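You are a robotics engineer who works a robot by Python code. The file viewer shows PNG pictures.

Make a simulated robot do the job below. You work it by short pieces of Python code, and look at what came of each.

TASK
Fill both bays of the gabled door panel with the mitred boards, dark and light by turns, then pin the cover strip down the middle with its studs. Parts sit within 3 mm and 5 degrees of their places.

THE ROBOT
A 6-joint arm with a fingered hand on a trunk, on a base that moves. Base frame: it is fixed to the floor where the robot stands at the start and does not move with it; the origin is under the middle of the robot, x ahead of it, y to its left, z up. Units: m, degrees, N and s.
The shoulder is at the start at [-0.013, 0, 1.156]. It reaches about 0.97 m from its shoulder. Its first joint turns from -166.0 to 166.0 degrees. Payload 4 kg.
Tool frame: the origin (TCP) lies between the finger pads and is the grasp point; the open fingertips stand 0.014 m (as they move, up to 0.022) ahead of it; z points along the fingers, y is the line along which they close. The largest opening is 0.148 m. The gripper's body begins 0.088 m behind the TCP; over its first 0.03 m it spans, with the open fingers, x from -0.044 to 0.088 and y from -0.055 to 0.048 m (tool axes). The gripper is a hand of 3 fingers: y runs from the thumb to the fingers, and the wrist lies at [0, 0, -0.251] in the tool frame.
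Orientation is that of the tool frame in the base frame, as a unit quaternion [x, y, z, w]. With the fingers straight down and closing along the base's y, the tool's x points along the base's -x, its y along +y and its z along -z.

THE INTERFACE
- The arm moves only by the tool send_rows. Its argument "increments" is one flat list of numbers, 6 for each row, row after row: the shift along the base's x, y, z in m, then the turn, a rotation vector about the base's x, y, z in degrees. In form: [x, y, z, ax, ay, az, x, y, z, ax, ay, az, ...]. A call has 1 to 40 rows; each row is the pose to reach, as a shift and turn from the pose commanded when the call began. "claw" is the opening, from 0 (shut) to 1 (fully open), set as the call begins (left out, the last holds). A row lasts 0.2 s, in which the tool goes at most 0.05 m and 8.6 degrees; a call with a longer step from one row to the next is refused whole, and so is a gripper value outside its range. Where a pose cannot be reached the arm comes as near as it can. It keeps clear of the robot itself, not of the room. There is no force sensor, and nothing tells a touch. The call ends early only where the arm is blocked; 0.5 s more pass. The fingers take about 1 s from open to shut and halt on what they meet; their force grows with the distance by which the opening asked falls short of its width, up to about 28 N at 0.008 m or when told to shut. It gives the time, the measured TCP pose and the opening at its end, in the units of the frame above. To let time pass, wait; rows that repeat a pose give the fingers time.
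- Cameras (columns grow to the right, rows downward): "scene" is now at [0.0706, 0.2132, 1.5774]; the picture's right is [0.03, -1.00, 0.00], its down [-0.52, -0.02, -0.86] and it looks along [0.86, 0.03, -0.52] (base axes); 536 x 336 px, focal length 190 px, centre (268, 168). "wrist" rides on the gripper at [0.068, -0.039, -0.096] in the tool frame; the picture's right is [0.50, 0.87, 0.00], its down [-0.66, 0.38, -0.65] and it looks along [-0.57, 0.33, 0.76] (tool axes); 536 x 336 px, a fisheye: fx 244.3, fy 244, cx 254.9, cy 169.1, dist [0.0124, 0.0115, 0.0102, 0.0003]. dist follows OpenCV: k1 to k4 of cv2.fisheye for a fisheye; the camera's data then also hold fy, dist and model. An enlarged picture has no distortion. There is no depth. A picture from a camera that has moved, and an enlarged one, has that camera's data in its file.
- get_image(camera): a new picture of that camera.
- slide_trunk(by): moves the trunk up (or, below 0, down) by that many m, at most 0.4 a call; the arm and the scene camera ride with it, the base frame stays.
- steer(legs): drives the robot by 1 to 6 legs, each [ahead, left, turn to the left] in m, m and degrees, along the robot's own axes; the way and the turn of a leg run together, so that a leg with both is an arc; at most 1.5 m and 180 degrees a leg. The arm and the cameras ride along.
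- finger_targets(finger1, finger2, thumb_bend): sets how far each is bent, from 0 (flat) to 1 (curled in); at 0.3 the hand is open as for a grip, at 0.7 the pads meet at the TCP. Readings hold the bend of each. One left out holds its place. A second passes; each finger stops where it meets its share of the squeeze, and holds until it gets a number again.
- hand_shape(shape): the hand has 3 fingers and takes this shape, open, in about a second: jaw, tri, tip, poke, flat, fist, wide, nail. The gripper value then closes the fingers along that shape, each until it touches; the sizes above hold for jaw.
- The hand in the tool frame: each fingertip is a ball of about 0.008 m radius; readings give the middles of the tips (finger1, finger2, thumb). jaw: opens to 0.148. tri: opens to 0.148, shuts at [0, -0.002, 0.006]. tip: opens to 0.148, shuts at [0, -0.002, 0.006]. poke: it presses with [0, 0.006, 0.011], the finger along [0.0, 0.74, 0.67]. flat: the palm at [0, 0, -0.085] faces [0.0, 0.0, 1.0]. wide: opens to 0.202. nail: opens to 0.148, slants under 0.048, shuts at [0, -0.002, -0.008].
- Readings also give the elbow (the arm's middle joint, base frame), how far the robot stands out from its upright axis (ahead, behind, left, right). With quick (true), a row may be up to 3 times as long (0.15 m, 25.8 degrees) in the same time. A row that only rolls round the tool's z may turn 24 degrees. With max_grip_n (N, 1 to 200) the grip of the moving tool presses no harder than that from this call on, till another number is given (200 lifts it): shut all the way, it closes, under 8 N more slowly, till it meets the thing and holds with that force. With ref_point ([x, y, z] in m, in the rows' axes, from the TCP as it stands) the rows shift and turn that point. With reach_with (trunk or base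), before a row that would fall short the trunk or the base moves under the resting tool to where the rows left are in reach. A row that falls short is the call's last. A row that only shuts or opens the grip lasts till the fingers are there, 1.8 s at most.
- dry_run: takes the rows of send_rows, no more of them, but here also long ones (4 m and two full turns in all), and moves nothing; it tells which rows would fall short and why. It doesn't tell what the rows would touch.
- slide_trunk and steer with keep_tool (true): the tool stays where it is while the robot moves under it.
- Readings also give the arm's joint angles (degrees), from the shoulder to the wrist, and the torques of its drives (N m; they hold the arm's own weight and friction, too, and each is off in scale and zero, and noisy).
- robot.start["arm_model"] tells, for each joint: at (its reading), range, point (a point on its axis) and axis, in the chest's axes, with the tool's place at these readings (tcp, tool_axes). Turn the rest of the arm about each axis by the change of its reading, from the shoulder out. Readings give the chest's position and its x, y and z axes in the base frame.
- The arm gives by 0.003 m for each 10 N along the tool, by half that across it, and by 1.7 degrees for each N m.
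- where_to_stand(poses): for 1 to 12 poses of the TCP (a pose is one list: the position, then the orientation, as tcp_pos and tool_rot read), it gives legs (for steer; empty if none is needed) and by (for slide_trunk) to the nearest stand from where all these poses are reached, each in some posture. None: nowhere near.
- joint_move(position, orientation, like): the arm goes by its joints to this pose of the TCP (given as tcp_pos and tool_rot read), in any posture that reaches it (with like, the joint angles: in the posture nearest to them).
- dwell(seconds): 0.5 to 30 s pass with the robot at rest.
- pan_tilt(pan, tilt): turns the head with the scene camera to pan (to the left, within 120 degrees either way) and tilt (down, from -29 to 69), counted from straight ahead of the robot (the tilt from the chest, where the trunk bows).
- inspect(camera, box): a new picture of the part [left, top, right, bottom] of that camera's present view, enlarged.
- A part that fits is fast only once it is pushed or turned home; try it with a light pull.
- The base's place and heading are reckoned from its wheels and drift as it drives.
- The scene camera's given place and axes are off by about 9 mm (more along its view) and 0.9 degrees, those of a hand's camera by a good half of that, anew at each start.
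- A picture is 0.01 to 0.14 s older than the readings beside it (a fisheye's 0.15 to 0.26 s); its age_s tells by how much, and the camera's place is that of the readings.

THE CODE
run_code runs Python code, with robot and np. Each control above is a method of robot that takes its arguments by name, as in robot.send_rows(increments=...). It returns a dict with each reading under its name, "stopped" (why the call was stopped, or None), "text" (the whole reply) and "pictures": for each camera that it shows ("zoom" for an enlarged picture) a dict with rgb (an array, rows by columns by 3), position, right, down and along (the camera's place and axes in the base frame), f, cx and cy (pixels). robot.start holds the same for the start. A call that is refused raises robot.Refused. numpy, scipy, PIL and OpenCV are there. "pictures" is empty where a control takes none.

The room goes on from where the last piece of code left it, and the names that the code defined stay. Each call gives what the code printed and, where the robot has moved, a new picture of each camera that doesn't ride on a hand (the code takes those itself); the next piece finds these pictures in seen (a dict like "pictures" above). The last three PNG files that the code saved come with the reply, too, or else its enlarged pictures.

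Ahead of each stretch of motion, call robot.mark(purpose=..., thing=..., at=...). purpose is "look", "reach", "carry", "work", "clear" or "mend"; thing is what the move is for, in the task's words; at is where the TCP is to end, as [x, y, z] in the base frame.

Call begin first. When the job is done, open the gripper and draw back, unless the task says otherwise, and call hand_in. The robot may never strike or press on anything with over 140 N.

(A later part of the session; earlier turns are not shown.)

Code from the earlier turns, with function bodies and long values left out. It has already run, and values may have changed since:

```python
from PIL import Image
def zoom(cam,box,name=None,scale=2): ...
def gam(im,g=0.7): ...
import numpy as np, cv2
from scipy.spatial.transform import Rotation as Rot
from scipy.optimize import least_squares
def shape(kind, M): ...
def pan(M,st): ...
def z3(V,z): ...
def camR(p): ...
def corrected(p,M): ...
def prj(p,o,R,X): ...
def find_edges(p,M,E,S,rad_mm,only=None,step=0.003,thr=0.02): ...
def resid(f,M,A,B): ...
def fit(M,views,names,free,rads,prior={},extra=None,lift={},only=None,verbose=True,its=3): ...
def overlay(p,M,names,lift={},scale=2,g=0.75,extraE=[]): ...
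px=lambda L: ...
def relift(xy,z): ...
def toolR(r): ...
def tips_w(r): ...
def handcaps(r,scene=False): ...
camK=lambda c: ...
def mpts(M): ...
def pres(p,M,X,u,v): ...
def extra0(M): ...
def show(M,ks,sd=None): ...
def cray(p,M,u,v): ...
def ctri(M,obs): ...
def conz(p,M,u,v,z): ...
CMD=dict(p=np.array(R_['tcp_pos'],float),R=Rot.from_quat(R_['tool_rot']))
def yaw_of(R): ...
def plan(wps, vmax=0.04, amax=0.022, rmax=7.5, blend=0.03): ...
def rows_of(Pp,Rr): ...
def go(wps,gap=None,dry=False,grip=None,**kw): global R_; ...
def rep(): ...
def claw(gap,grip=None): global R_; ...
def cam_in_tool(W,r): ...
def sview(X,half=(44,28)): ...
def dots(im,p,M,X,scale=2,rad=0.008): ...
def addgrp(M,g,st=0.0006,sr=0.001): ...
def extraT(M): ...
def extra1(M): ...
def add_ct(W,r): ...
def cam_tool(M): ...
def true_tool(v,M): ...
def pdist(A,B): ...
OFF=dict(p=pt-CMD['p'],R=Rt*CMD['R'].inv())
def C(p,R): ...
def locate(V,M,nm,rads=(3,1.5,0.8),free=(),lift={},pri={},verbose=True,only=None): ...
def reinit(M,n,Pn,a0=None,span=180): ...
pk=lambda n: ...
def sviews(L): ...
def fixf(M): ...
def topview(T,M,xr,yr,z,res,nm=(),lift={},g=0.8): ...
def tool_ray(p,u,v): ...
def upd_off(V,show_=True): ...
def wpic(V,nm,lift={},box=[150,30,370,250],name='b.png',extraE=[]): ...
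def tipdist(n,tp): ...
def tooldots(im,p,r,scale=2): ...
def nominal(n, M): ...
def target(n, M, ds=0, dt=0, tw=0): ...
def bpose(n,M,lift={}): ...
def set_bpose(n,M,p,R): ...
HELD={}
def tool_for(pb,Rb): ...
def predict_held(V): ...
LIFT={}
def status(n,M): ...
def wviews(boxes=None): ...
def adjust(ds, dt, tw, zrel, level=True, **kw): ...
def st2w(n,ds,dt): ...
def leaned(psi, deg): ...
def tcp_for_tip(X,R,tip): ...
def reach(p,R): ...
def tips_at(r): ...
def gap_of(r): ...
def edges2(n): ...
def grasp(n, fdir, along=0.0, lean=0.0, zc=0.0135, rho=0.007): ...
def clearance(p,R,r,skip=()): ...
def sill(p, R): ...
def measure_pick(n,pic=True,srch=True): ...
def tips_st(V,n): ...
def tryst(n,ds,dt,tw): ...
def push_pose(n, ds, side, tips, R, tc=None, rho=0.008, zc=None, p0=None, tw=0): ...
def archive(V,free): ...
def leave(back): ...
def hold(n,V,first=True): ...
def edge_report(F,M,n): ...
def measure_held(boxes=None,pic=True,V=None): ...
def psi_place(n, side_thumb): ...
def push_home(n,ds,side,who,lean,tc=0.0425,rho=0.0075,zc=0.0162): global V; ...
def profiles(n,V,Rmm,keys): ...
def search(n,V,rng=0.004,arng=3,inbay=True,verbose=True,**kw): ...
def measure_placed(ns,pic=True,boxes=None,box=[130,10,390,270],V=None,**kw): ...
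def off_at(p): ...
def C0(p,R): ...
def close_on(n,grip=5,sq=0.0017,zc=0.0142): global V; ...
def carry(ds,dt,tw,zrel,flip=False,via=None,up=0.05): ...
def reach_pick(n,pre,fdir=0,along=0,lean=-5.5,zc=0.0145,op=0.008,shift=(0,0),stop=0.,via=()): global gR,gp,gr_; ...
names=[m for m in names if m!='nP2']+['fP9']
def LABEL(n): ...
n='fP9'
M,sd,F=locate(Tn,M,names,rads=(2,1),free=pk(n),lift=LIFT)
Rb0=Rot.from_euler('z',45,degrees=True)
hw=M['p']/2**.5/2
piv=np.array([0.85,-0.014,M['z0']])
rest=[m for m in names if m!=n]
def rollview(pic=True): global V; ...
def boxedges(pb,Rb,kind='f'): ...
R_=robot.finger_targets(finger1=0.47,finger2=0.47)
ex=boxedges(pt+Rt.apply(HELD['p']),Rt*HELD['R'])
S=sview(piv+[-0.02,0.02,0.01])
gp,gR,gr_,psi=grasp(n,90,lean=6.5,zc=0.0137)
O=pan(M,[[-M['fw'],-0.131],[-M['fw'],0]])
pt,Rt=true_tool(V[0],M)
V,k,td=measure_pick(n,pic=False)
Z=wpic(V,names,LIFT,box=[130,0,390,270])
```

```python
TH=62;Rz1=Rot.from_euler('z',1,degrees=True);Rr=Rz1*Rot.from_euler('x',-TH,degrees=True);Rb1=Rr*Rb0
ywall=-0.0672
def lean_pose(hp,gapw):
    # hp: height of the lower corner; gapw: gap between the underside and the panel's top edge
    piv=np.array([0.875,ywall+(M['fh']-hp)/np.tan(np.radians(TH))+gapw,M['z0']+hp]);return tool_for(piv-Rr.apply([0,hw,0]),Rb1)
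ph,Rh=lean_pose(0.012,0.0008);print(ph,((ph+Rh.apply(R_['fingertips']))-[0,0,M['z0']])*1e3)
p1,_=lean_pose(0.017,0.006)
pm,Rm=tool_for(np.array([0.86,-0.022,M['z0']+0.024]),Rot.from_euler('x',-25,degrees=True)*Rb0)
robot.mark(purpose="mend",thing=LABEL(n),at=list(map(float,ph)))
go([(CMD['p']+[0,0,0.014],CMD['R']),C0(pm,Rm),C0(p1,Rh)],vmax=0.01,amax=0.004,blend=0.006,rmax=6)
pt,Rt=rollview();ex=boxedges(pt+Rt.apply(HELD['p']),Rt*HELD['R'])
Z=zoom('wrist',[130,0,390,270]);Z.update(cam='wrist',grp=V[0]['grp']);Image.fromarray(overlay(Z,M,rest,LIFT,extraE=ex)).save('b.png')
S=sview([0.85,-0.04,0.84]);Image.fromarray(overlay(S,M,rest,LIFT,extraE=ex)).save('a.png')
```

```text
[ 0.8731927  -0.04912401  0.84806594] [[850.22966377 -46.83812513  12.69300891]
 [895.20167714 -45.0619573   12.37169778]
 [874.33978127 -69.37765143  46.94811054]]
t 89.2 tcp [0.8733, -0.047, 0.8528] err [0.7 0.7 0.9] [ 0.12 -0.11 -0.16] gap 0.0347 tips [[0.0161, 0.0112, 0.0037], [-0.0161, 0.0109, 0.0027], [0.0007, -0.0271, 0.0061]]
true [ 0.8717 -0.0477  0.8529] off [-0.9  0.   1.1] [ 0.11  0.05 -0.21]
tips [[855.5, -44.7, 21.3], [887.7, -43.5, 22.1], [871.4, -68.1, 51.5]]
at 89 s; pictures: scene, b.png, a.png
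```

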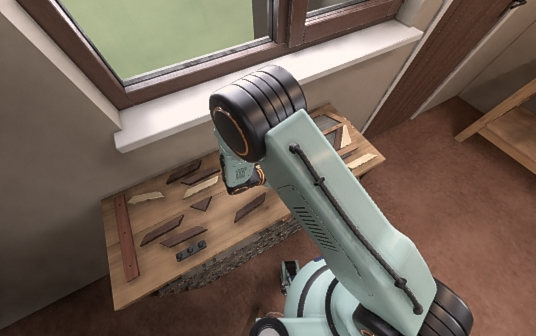

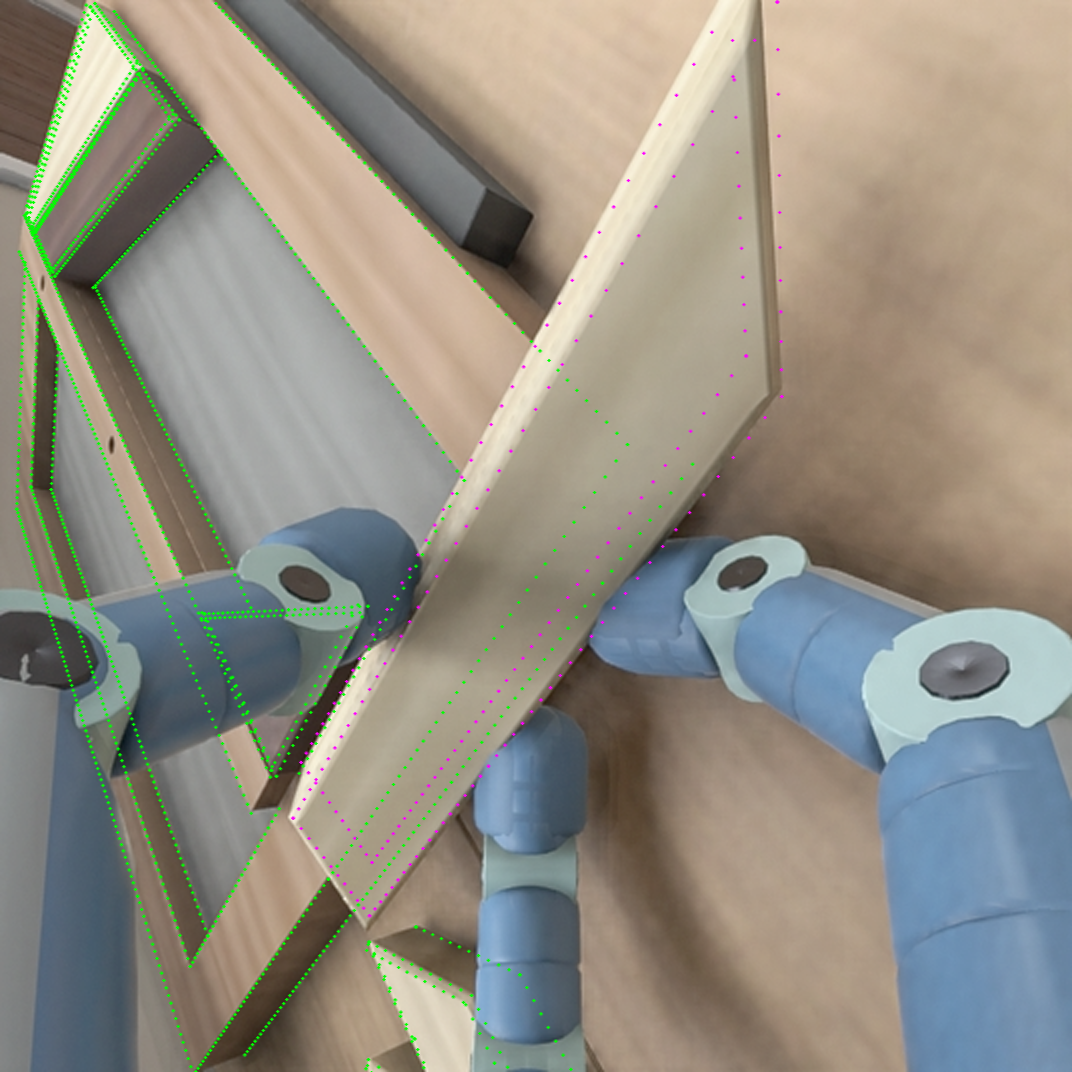

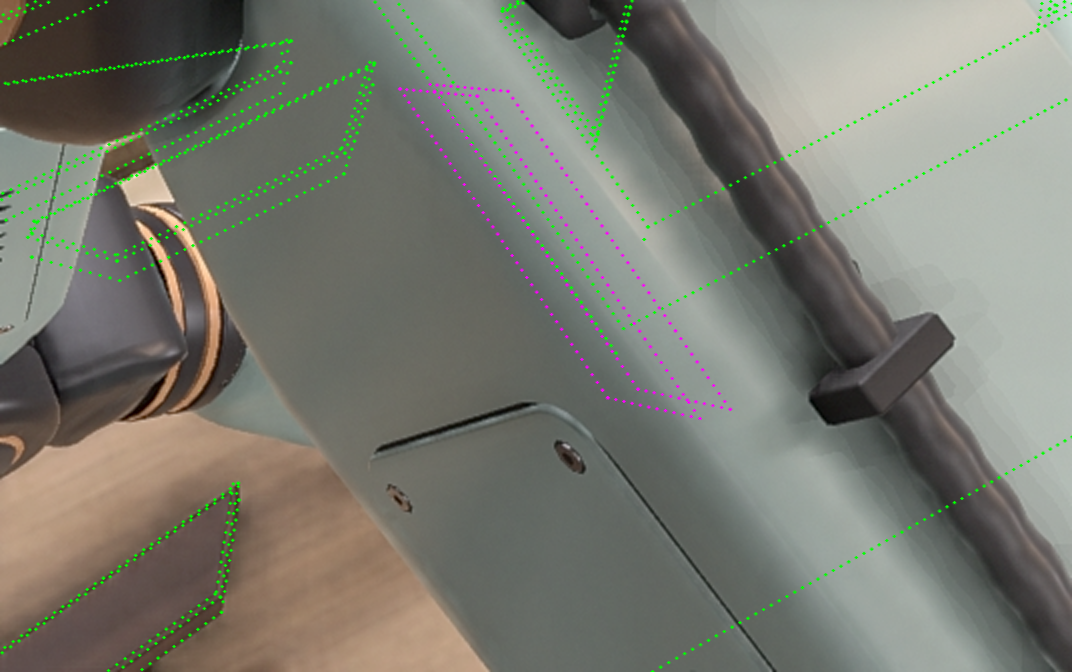

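```python
ph,Rh=lean_pose(0.011,0.001)
go([C(ph,Rh)],vmax=0.003,amax=0.002)
claw(gap_of(0.0315))
pt,Rt=rollview();ex=boxedges(pt+Rt.apply(HELD['p']),Rt*HELD['R'])
Z=zoom('wrist',[130,0,390,270]);Z.update(cam='wrist',grp=V[0]['grp']);Image.fromarray(overlay(Z,M,rest,LIFT,extraE=ex)).save('a.png')
go([(CMD['p']+[0,0.009,0],CMD['R'])],vmax=0.0015,amax=0.0015)
pt,Rt=rollview()
Rup=Rz1*Rot.from_euler('x',-90,degrees=True)*Rb0
ex=boxedges(np.array([0.874,ywall+0.004,M['z0']+hw]),Rup)
Z=zoom('wrist',[130,0,390,270]);Z.update(cam='wrist',grp=V[0]['grp']);Image.fromarray(overlay(Z,M,rest,LIFT,extraE=ex)).save('b.png')
```

```text
t 90.2 tcp [0.8757, -0.0479, 0.8475] err [1.6 0.5 1.5] [0.22 0.05 0.09] gap 0.0342 tips [[0.0161, 0.0112, 0.0037], [-0.0166, 0.0117, 0.0033], [0.0007, -0.0271, 0.0061]]
t 91.4 tcp [0.8757, -0.0478, 0.8477] err [1.6 0.6 1.7] [0.22 0.05 0.09] gap 0.0486 tips [[0.0274, 0.0154, 0.0059], [-0.0271, 0.0159, 0.0042], [-0.0003, -0.0315, 0.0053]]
true [ 0.8736 -0.0485  0.8474] off [-0.4 -0.   1.4] [0.16 0.05 0.03]
tips [[846.1, -45.3, 11.0], [900.6, -42.2, 11.6], [874.5, -70.6, 50.1]]
t 93.3 tcp [0.8734, -0.0391, 0.8472] err [-0.7  0.3  1.2] [0.22 0.05 0.09] gap 0.0479 tips [[0.0274, 0.0154, 0.0059], [-0.0283, 0.0158, 0.006], [-0.0003, -0.0315, 0.0053]]
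true [ 0.8734 -0.04    0.8469] off [-0.7 -0.6  0.9] [ 0.21 -0.04  0.13]
tips [[845.9, -36.9, 10.5], [901.6, -35.2, 10.2], [874.3, -62.2, 49.6]]
at 93 s; pictures: scene, a.png, b.png
```

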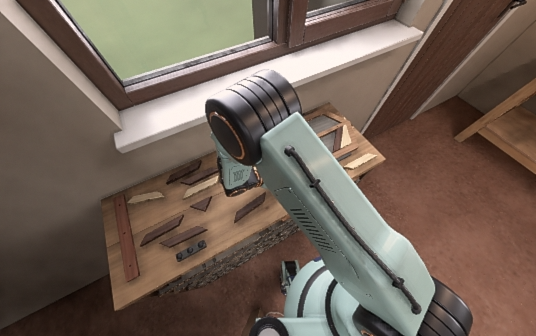

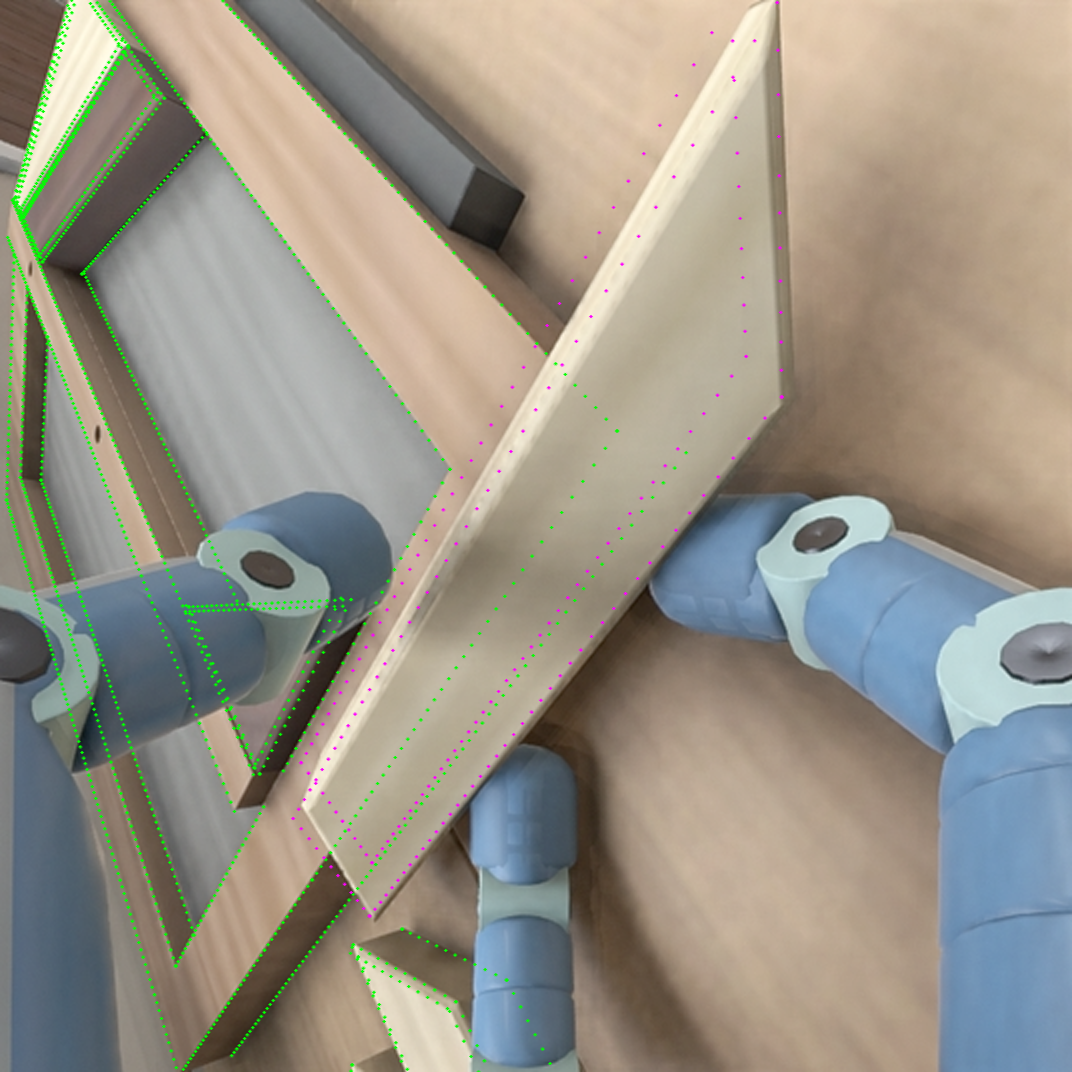

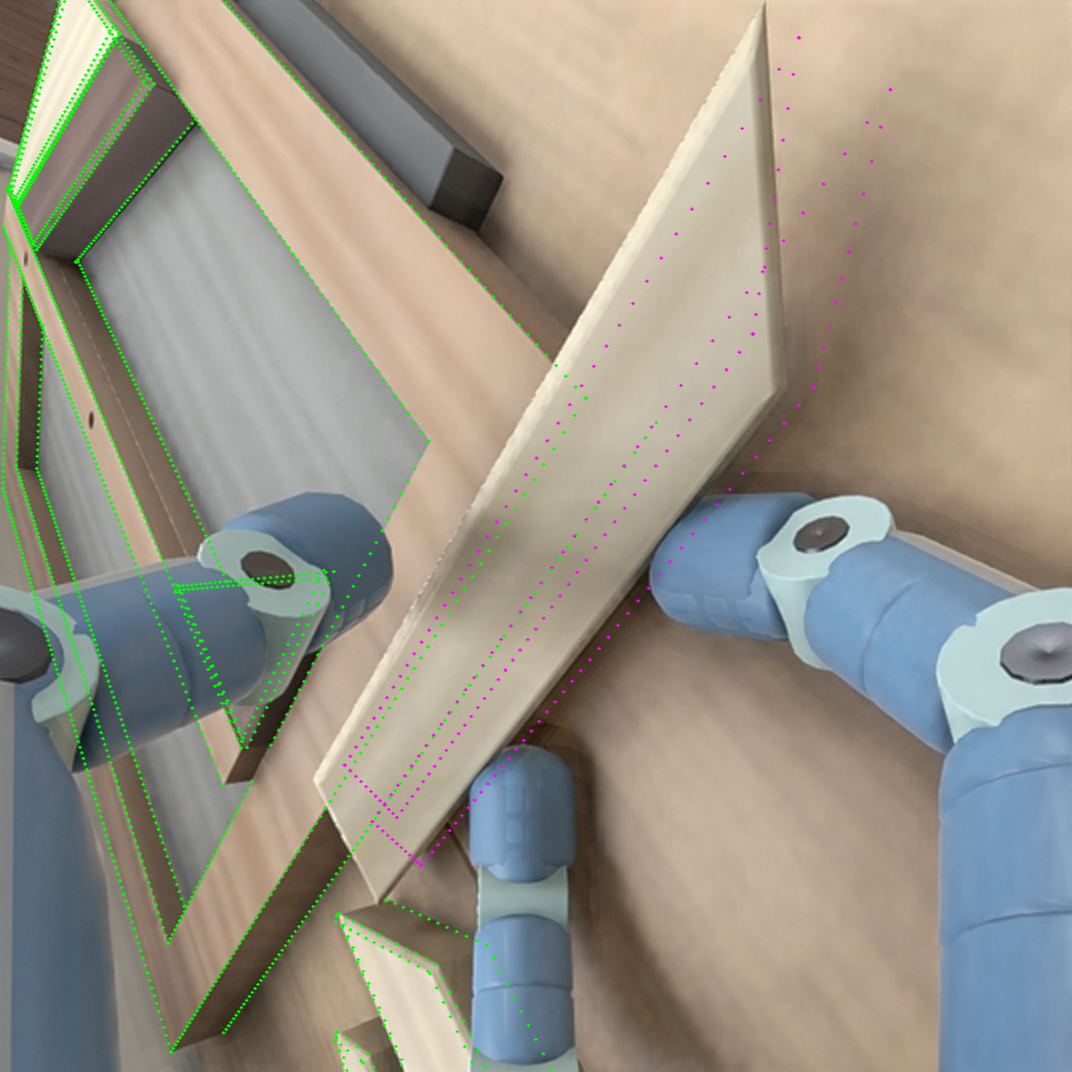

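```python
import inspect as _i
import linecache
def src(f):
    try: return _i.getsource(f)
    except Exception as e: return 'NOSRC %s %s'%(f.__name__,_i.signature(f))
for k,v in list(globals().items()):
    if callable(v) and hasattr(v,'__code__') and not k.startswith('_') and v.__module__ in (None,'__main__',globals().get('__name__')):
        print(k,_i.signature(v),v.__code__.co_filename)
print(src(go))
```

```text
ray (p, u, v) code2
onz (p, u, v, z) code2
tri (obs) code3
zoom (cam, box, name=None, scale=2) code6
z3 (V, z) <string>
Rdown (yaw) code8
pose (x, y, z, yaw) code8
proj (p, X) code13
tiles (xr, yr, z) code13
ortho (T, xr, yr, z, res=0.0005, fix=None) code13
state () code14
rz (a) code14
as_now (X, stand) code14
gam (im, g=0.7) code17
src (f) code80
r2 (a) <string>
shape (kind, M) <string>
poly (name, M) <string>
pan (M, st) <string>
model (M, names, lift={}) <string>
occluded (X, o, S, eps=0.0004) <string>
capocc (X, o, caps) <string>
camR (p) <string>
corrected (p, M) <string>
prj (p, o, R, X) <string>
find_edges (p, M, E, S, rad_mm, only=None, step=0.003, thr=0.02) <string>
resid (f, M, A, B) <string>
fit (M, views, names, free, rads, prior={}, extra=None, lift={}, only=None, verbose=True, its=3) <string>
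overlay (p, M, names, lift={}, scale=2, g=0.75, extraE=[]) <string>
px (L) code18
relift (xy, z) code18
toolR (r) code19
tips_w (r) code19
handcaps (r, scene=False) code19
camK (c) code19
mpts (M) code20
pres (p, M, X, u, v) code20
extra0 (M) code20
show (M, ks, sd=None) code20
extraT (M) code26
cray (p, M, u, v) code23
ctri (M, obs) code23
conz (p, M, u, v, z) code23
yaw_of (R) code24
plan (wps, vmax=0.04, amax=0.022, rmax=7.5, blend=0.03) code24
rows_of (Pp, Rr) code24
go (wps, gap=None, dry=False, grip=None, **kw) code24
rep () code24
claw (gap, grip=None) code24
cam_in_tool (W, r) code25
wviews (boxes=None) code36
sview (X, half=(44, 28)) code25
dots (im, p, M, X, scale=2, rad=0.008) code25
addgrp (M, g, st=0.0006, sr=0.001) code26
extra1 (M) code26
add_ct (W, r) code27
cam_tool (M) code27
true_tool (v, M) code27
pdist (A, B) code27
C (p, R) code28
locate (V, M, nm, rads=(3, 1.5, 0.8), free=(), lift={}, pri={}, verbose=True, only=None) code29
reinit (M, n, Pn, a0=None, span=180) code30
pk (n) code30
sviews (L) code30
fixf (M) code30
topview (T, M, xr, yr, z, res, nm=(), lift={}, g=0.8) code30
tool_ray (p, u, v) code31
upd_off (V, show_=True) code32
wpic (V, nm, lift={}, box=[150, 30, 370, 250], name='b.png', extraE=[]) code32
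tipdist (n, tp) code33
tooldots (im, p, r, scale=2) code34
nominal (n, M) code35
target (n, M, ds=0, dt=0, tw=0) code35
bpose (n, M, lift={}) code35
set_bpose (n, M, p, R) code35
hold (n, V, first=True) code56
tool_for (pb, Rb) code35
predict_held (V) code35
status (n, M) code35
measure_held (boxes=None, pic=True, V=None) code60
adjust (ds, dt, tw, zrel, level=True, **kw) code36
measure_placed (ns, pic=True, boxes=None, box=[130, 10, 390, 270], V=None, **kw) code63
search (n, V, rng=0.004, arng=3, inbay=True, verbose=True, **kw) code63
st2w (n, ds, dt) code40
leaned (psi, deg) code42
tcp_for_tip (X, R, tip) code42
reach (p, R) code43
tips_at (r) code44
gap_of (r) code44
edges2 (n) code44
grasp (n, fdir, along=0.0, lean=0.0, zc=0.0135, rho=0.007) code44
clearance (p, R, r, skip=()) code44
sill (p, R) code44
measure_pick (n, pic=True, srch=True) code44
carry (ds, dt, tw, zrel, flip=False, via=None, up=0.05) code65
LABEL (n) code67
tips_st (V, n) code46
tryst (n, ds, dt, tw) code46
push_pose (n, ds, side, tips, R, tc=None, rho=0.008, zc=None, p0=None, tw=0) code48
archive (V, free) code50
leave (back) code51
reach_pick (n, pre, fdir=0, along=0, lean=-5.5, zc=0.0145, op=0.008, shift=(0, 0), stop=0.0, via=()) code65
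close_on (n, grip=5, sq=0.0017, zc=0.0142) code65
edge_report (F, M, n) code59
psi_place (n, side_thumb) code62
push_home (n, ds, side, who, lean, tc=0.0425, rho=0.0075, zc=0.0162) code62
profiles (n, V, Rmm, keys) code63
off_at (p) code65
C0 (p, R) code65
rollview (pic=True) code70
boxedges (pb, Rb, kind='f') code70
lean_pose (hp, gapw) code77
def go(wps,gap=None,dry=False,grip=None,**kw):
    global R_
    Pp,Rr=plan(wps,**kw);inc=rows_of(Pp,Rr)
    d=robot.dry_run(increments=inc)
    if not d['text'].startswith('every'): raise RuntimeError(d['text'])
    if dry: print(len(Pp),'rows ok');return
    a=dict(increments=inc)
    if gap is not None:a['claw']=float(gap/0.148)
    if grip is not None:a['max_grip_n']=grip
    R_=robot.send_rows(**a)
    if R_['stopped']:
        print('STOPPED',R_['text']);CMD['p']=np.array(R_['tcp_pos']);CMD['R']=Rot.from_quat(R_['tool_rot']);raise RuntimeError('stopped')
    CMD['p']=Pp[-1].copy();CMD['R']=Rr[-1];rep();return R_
at 93 s; pictures: none, as the robot has not moved
```

```python
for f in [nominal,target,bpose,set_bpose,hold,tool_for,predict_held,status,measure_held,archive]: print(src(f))
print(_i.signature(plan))
print(R_['text'][:1500])
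W=robot.get_image(camera='wrist')['pictures']['wrist']
Image.fromarray(gam(W['rgb'])).resize((1072,672),Image.BICUBIC).save('w.png')
Z=zoom('wrist',[130,10,390,270]);Image.fromarray(gam(Z['rgb'])).resize((900,900),Image.BICUBIC).save('z.png')
print(Z['rgb'].shape, Rb0.as_rotvec(),Rz1.as_rotvec(),hw,ywall)
```

```text
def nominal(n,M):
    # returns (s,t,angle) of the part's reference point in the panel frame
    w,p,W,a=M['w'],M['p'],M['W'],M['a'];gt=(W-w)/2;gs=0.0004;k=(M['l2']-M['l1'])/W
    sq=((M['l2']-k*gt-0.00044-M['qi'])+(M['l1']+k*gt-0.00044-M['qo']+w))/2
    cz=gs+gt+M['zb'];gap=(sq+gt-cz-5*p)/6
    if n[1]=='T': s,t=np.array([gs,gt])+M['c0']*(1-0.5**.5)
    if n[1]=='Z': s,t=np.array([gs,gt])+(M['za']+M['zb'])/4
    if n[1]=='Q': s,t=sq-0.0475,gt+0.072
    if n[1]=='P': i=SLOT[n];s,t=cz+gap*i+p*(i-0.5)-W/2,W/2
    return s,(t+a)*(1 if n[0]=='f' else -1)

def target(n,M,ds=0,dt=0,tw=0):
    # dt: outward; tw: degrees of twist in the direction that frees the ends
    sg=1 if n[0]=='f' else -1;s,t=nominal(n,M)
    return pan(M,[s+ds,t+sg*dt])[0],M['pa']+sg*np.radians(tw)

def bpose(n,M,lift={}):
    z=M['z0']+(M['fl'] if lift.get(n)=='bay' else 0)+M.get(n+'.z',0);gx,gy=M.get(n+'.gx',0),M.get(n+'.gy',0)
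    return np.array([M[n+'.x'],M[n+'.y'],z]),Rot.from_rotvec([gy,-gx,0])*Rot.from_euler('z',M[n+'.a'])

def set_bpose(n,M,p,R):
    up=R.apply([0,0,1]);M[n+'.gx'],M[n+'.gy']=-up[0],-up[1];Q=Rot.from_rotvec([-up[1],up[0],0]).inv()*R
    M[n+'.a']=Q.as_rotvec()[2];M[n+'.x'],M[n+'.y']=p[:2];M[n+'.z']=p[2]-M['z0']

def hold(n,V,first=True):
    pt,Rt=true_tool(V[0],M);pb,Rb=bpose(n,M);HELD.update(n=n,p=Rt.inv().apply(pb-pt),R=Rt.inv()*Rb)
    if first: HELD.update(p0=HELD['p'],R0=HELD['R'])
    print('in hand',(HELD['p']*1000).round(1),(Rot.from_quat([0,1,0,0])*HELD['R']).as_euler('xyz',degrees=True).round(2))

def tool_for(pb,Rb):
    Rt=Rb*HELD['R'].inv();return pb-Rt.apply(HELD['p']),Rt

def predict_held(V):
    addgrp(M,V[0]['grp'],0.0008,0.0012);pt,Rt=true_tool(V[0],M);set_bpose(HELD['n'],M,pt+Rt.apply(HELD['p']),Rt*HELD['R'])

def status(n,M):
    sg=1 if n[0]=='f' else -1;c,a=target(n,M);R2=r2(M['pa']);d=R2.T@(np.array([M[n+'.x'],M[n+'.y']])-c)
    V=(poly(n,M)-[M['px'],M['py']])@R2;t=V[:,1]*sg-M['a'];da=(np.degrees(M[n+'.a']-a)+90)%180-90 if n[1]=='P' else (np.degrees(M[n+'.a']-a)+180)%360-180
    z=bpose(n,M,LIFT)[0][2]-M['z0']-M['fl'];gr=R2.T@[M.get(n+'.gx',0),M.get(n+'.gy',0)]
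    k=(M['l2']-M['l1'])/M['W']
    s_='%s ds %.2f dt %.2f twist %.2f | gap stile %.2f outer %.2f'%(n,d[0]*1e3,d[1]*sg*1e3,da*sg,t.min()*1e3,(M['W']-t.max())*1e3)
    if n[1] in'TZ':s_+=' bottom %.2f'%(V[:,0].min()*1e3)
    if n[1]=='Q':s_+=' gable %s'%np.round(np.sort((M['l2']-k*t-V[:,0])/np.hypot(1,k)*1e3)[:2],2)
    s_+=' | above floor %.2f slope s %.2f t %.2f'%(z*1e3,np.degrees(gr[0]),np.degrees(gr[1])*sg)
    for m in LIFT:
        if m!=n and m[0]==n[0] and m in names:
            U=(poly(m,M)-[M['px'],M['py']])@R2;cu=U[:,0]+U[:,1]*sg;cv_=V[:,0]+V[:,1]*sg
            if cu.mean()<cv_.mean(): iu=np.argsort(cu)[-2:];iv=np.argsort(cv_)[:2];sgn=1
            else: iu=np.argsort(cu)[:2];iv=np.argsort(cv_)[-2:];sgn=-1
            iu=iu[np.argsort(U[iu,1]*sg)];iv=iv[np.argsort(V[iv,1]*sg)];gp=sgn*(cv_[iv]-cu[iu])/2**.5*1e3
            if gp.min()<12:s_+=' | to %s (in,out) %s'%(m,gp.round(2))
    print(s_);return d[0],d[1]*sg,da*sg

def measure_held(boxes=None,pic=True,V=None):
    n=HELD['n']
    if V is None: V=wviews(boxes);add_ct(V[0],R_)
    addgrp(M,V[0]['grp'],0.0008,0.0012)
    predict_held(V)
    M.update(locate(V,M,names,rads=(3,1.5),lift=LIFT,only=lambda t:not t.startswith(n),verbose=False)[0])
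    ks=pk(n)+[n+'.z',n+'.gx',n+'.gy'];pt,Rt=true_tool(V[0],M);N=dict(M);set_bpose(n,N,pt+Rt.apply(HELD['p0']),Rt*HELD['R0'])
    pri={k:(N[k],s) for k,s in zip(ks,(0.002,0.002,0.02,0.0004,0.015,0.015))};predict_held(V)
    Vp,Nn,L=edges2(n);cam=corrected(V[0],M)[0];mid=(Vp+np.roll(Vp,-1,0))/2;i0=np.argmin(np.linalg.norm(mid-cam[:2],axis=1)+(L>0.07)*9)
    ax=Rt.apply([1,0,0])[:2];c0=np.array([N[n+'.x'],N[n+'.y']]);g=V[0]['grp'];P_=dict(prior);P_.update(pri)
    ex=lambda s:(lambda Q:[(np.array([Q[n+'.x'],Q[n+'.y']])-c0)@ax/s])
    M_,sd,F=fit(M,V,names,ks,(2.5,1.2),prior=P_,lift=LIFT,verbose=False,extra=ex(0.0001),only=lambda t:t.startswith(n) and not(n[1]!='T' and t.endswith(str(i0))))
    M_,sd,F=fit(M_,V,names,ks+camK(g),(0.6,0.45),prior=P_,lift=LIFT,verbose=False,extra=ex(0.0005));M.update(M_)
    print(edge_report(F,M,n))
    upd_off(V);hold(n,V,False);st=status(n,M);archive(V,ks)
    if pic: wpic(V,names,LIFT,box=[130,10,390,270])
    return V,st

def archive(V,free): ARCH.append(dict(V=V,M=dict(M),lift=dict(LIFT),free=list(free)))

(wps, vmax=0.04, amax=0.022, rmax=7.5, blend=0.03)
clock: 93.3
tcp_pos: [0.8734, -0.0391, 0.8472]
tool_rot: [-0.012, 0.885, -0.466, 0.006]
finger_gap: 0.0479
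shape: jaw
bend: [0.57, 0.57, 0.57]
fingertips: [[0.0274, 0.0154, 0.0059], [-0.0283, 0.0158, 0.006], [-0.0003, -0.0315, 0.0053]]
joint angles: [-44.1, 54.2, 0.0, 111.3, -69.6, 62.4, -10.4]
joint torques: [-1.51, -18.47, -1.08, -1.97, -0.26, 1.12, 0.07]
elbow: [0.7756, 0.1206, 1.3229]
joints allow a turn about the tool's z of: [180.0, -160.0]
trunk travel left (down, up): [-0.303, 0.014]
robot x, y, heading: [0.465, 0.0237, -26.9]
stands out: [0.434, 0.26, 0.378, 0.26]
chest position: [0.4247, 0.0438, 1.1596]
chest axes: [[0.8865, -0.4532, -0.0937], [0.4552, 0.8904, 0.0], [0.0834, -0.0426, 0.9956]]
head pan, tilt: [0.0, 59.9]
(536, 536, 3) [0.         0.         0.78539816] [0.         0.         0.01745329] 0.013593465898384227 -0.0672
at 93 s; pictures: w.png, z.png
```

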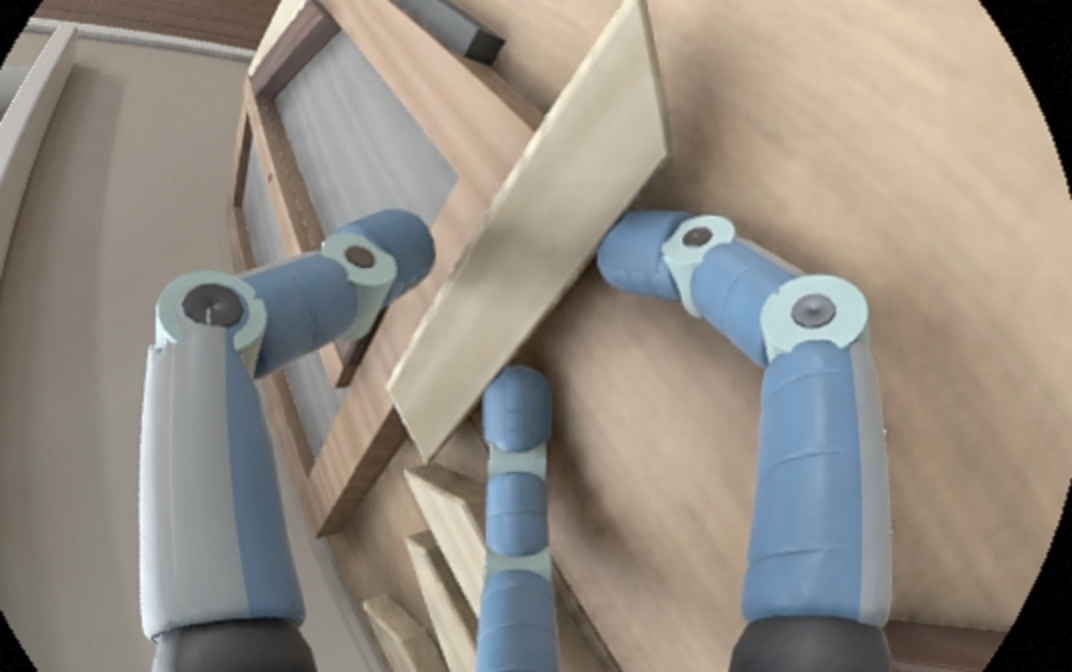

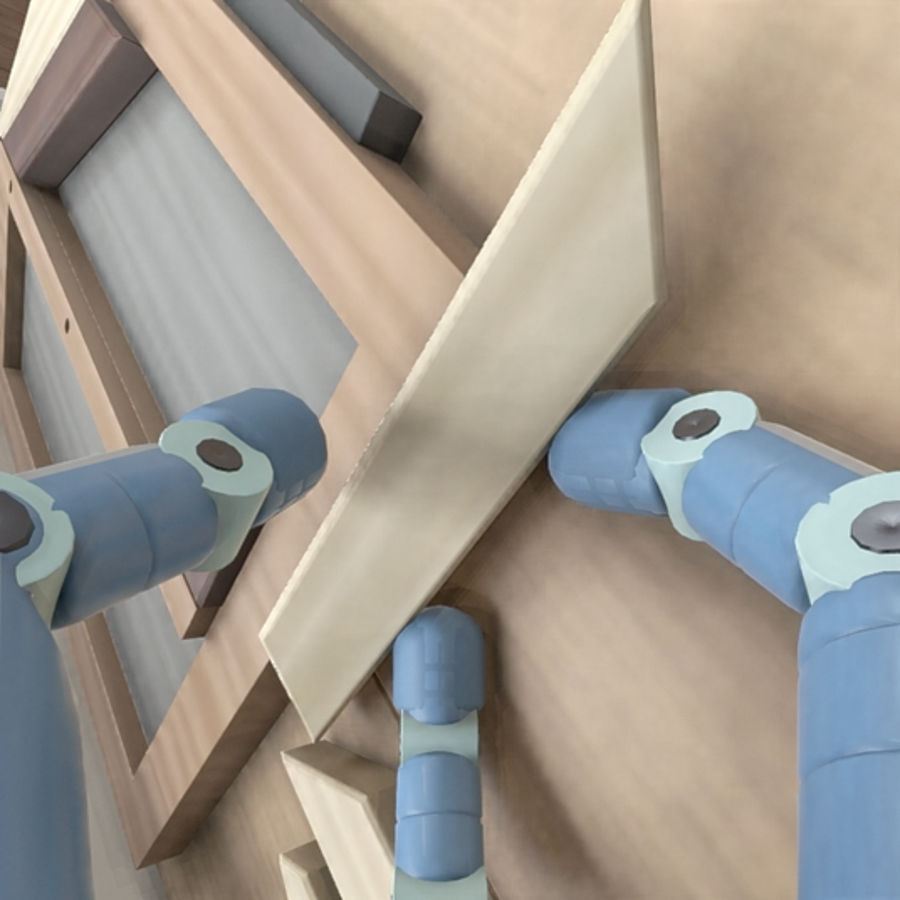

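```python
pt,Rt=rollview()
Z=zoom('wrist',[120,-0,400,280]);Z['cam']='wrist';Z['grp']=V[0]['grp']
W['cam']='wrist';W['grp']=V[0]['grp']
o,Rc1=corrected(W,M)
obs=np.array([[637,-3],[668,154],[428,459],[388,387]])/2
Vv=shape('P',M);print(Vv, Rb0.apply(z3(Vv,0)).round(4))
def pose_of(x): return np.array(x[:3]),Rot.from_euler('z',x[4],degrees=True)*Rot.from_euler('x',-x[3],degrees=True)*Rot.from_euler('y',x[5],degrees=True)*Rb0
best=None
import itertools
for k in range(4):
  for sg in(1,-1):
    idx=[(k+sg*i)%4 for i in range(4)]
    def res(x):
        pb,Rb=pose_of(x);X=pb+Rb.apply(z3(Vv[idx],0.016));return np.r_[(prj(W,o,Rc1,X)-obs).ravel(),x[5]*2]
    s=least_squares(res,[0.874,-0.06,0.835,45,1,0],x_scale=[1e-3,1e-3,1e-3,1,1,1])
    if best is None or s.cost<best.cost: best=s
print(best.cost,best.x.round(4))
pb,Rb=pose_of(best.x)
B=pb+Rb.apply(z3(Vv,0.0));T=pb+Rb.apply(z3(Vv,0.017));print(((B-[0,0,M['z0']])*1e3).round(1));print(((T-[0,0,M['z0']])*1e3).round(1))
Image.fromarray(overlay(Z,M,rest,LIFT,extraE=boxedges(pb,Rb))).save('b.png')
```

```text
true [ 0.8734 -0.04    0.8469] off [-0.7 -0.6  0.9] [ 0.21 -0.04  0.12]
tips [[845.9, -36.9, 10.5], [901.6, -35.2, 10.2], [874.3, -62.2, 49.5]]
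[[ 0.02797043 -0.04719449]
 [ 0.06641856 -0.04719449]
 [-0.02797043  0.04719449]
 [-0.06641856  0.04719449]] [[ 0.0531 -0.0136  0.    ]
 [ 0.0803  0.0136  0.    ]
 [-0.0531  0.0136  0.    ]
 [-0.0803 -0.0136  0.    ]]
5.448779371191549 [ 8.774000e-01 -6.640000e-02  8.321000e-01  3.087228e+02 -1.789424e+02
  4.959000e-01]
[[ 8.241e+02 -5.930e+01  9.000e-01]
 [ 7.973e+02 -7.690e+01  2.200e+01]
 [ 9.307e+02 -7.360e+01  2.270e+01]
 [ 9.576e+02 -5.590e+01  1.600e+00]]
[[823.8 -46.   11.5]
 [796.9 -63.7  32.6]
 [930.3 -60.3  33.3]
 [957.2 -42.6  12.3]]
at 93 s; pictures: b.png
```

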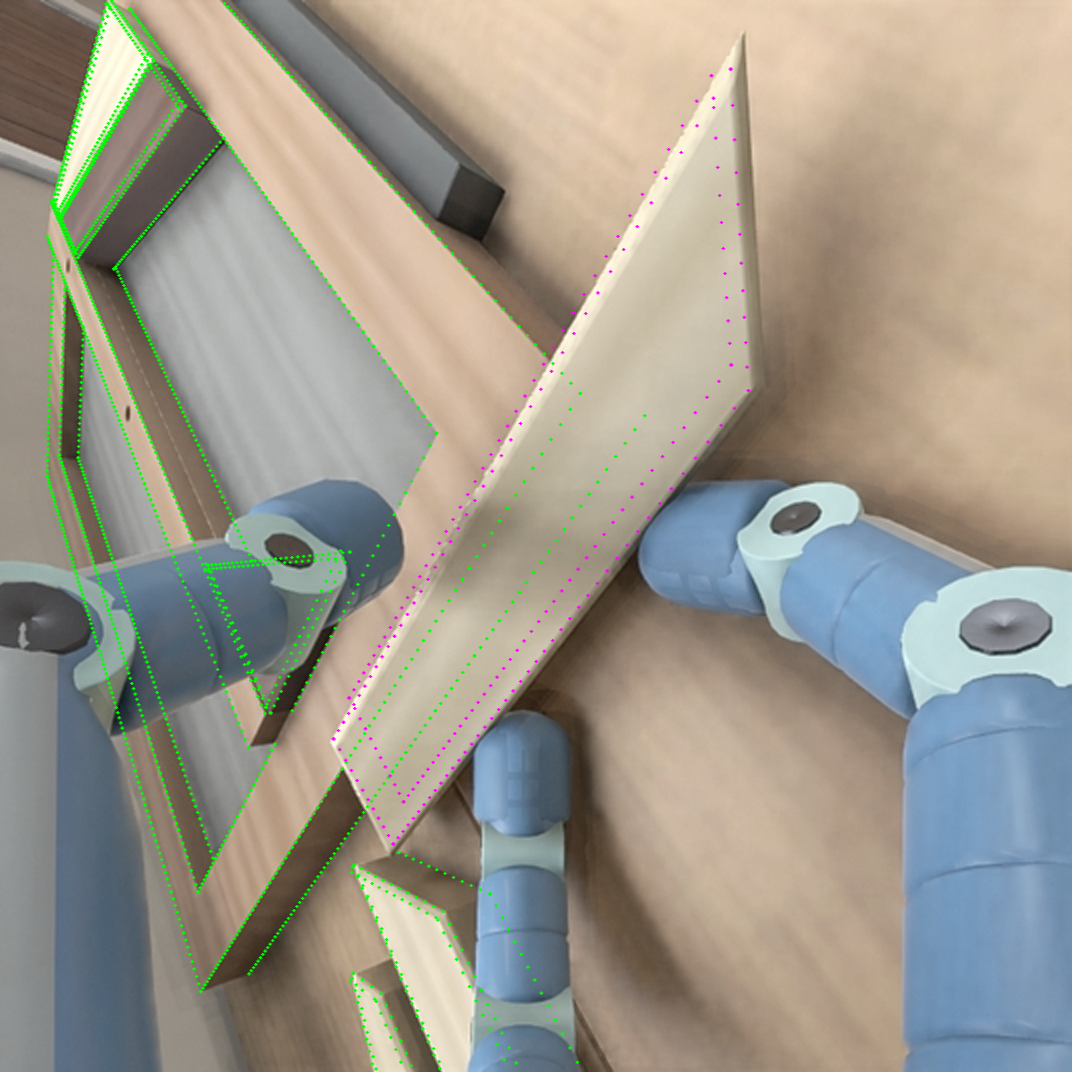

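```python
Z1=zoom('wrist',[270,0,370,100]);Z2=zoom('wrist',[180,160,270,250])
Image.fromarray(np.hstack([gam(Z1['rgb']),gam(Z2['rgb'])])).resize((1608,804),Image.BICUBIC).save('z.png')
o,Rc1=corrected(Z,M)
obs=np.array([[744,32],[764,385],[393,853],[332,740]])/2
Vn=Vv[[1,0,3,2]]
for zz in (0.0156,0.017):
  def res(x):
    pb,Rb=pose_of(x);X=pb+Rb.apply(z3(Vv[idx],zz));return np.r_[(prj(Z,o,Rc1,X)-obs).ravel(),x[5]*2]
  best=None
  for k in range(4):
    for sg in(1,-1):
      idx=[(k+sg*i)%4 for i in range(4)]
      s=least_squares(res,[0.874,-0.06,0.835,51,1,0],x_scale=[1e-3,1e-3,1e-3,1,1,1])
      if best is None or s.cost<best.cost-1e-6: best=s
  print(best.cost,best.x.round(4),best.fun.round(1))
  pb,Rb=pose_of(best.x)
  B=pb+Rb.apply(z3(Vv,0.0));T=pb+Rb.apply(z3(Vv,0.017));print(((B-[0,0,M['z0']])*1e3).round(1).tolist());print(((T-[0,0,M['z0']])*1e3).round(1).tolist())
print(pan(M,[[-M['fw'],-M['a']-M['W']-M['fw']],[-M['fw'],0]]),M['fh'])
```

```text
1.4127710801163045 [ 8.745000e-01 -6.240000e-02  8.349000e-01  6.736277e+02  1.814774e+02
 -5.616000e-01] [ 0.3  0.5  0.  -0.9 -0.6  0.3 -0.1  0.  -1.1]
[[821.1, -54.0, 5.0], [794.4, -73.3, 24.9], [927.9, -70.8, 24.0], [954.6, -51.5, 4.1]]
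[[821.0, -41.7, 16.8], [794.3, -61.0, 36.6], [927.7, -58.5, 35.7], [954.4, -39.2, 15.9]]
1.4127710801150475 [ 8.745000e-01 -6.340000e-02  8.339000e-01  6.736277e+02  1.814774e+02
 -5.616000e-01] [ 0.3  0.5  0.  -0.9 -0.6  0.3 -0.1  0.  -1.1]
[[821.1, -55.0, 4.1], [794.4, -74.3, 23.9], [927.9, -71.8, 23.0], [954.6, -52.5, 3.2]]
[[821.0, -42.7, 15.8], [794.3, -62.0, 35.7], [927.7, -59.5, 34.8], [954.4, -40.2, 14.9]]
[[ 0.84064789 -0.06782416]
 [ 0.97190894 -0.06552419]] 0.018934216287754886
at 93 s; pictures: z.png
```

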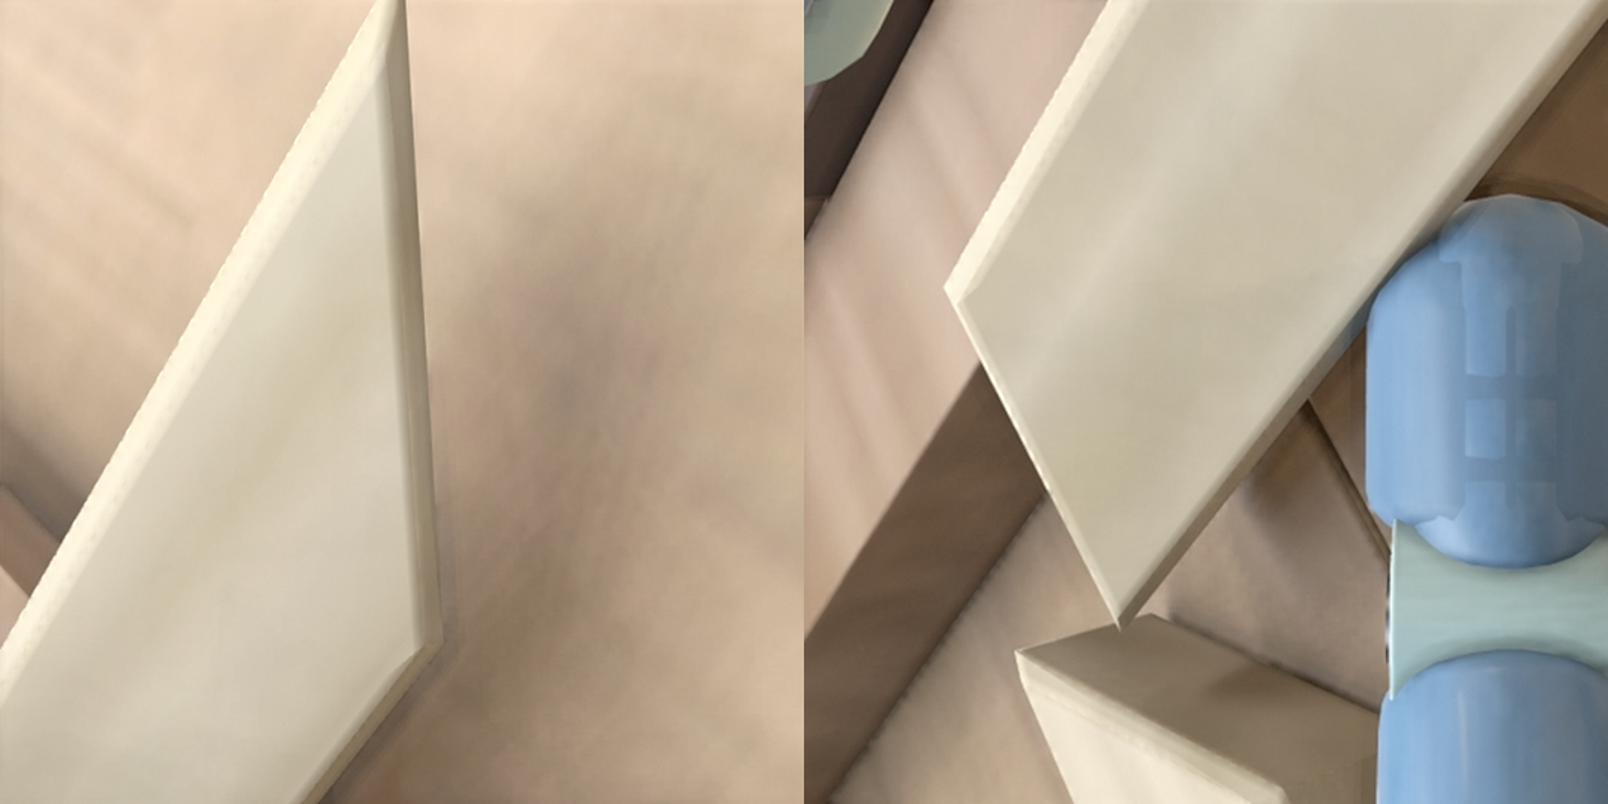

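```python
OFF55=OFF['p'].copy();OR55=OFF['R']
def fpose(lean,y,z,r,x=0.8738,psi=1.4):
    R=leaned(psi,-lean);m=R.apply(tips_at(r)[:2].mean(0));p=np.array([x,y,M['z0']+z])-m
    u=np.clip(lean/55,0,1);return p-(u*OFF55+(1-u)*off_at(p)),Rot.from_rotvec(-u*OR55.as_rotvec())*R
p,R=fpose(55.5,-0.036,0.01035,0.0317);print((p-CMD['p'])*1e3,np.degrees((R*CMD['R'].inv()).as_rotvec()))
w=[fpose(l,y,z,0.0317) for l,y,z in((50,-0.0365,0.0108),(45,-0.037,0.0114),(40,-0.0375,0.012),(35,-0.038,0.0126))]
robot.mark(purpose="mend",thing=LABEL('fP9'),at=list(map(float,w[-1][0])))
go(w,vmax=0.01,amax=0.005,blend=0.002,rmax=5)
def fitboard(Z,obs,x0):
    o,Rc1=corrected(Z,M);best=None
    def res(x):
        pb,Rb=pose_of(x);X=pb+Rb.apply(z3(Vv[idx],0.0156));return np.r_[(prj(Z,o,Rc1,X)-obs).ravel(),x[5]*1]
    for k in range(4):
      for sg in(1,-1):
        idx=[(k+sg*i)%4 for i in range(4)];s=least_squares(res,x0,x_scale=[1e-3,1e-3,1e-3,1,1,1])
        if best is None or s.cost<best.cost-1e-6: best=s
    pb,Rb=pose_of(best.x);print(round(best.cost,2),'theta',np.degrees(np.arccos(Rb.apply([0,0,1])[2])).round(1))
    for zz in(0,0.017):print(((pb+Rb.apply(z3(Vv,zz))-[0,0,M['z0']])*1e3).round(1).tolist())
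    return pb,Rb
def bshot(box=[110,0,410,300]):
    global Z
    Z=zoom('wrist',box);Z['cam']='wrist';Z['grp']=V[0]['grp'];Image.fromarray(overlay(Z,M,rest,LIFT)).save('b.png')
pt,Rt=rollview();bshot()
```

```text
[ 0.52637293 -0.19183176  0.130702  ] [ 0.05518279  0.05874473 -0.16847159]
t 95.0 tcp [0.8731, -0.0467, 0.8471] err [-1.2  1.   1.3] [0.11 0.06 0.09] gap 0.0479 tips [[0.0281, 0.016, 0.0057], [-0.0283, 0.0158, 0.006], [-0.0003, -0.0315, 0.0053]]
true [ 0.8736 -0.0484  0.8473] off [-0.6 -0.7  1.5] [ 0.02 -0.05  0.11]
tips [[845.3, -39.3, 13.1], [901.7, -38.2, 13.0], [874.7, -77.2, 40.8]]
at 95 s; pictures: scene, b.png
```

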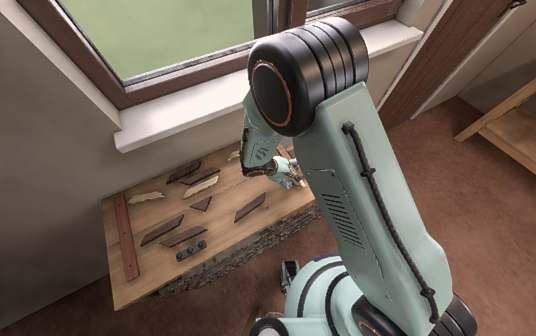

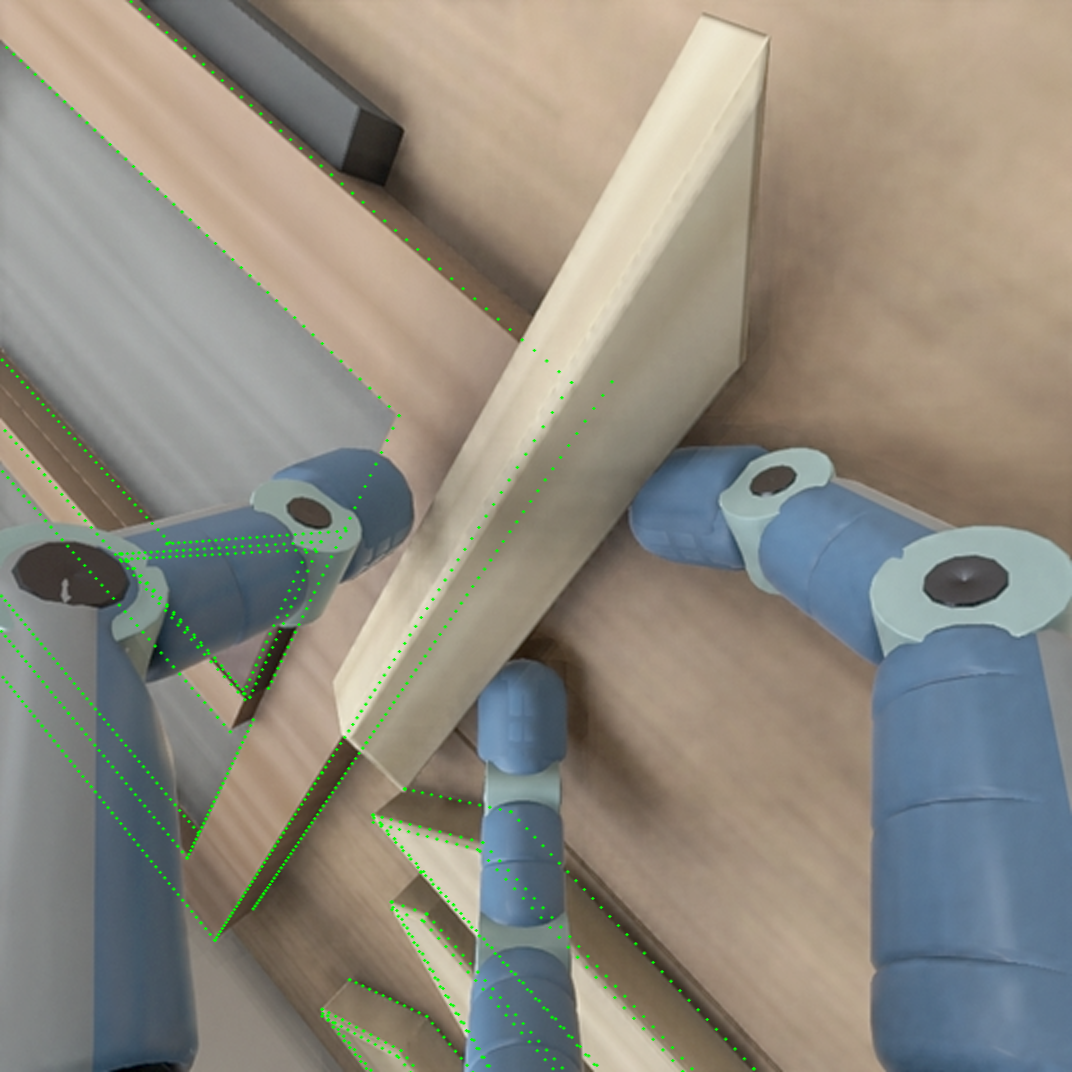

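```python
pb,Rb=fitboard(Z,np.array([[770,38],[746,364],[404,790],[342,736]])/2,[0.874,-0.06,0.835,55,1,0])
Image.fromarray(overlay(Z,M,rest,LIFT,extraE=boxedges(pb,Rb))).save('b.png')
```

```text
3.33 theta 55.1
[[821.0, -59.2, 9.0], [794.5, -75.2, 31.7], [927.9, -72.8, 29.5], [954.5, -56.8, 6.7]]
[[820.9, -45.2, 18.7], [794.4, -61.3, 41.5], [927.8, -58.9, 39.2], [954.4, -42.8, 16.5]]
at 95 s; pictures: b.png
```

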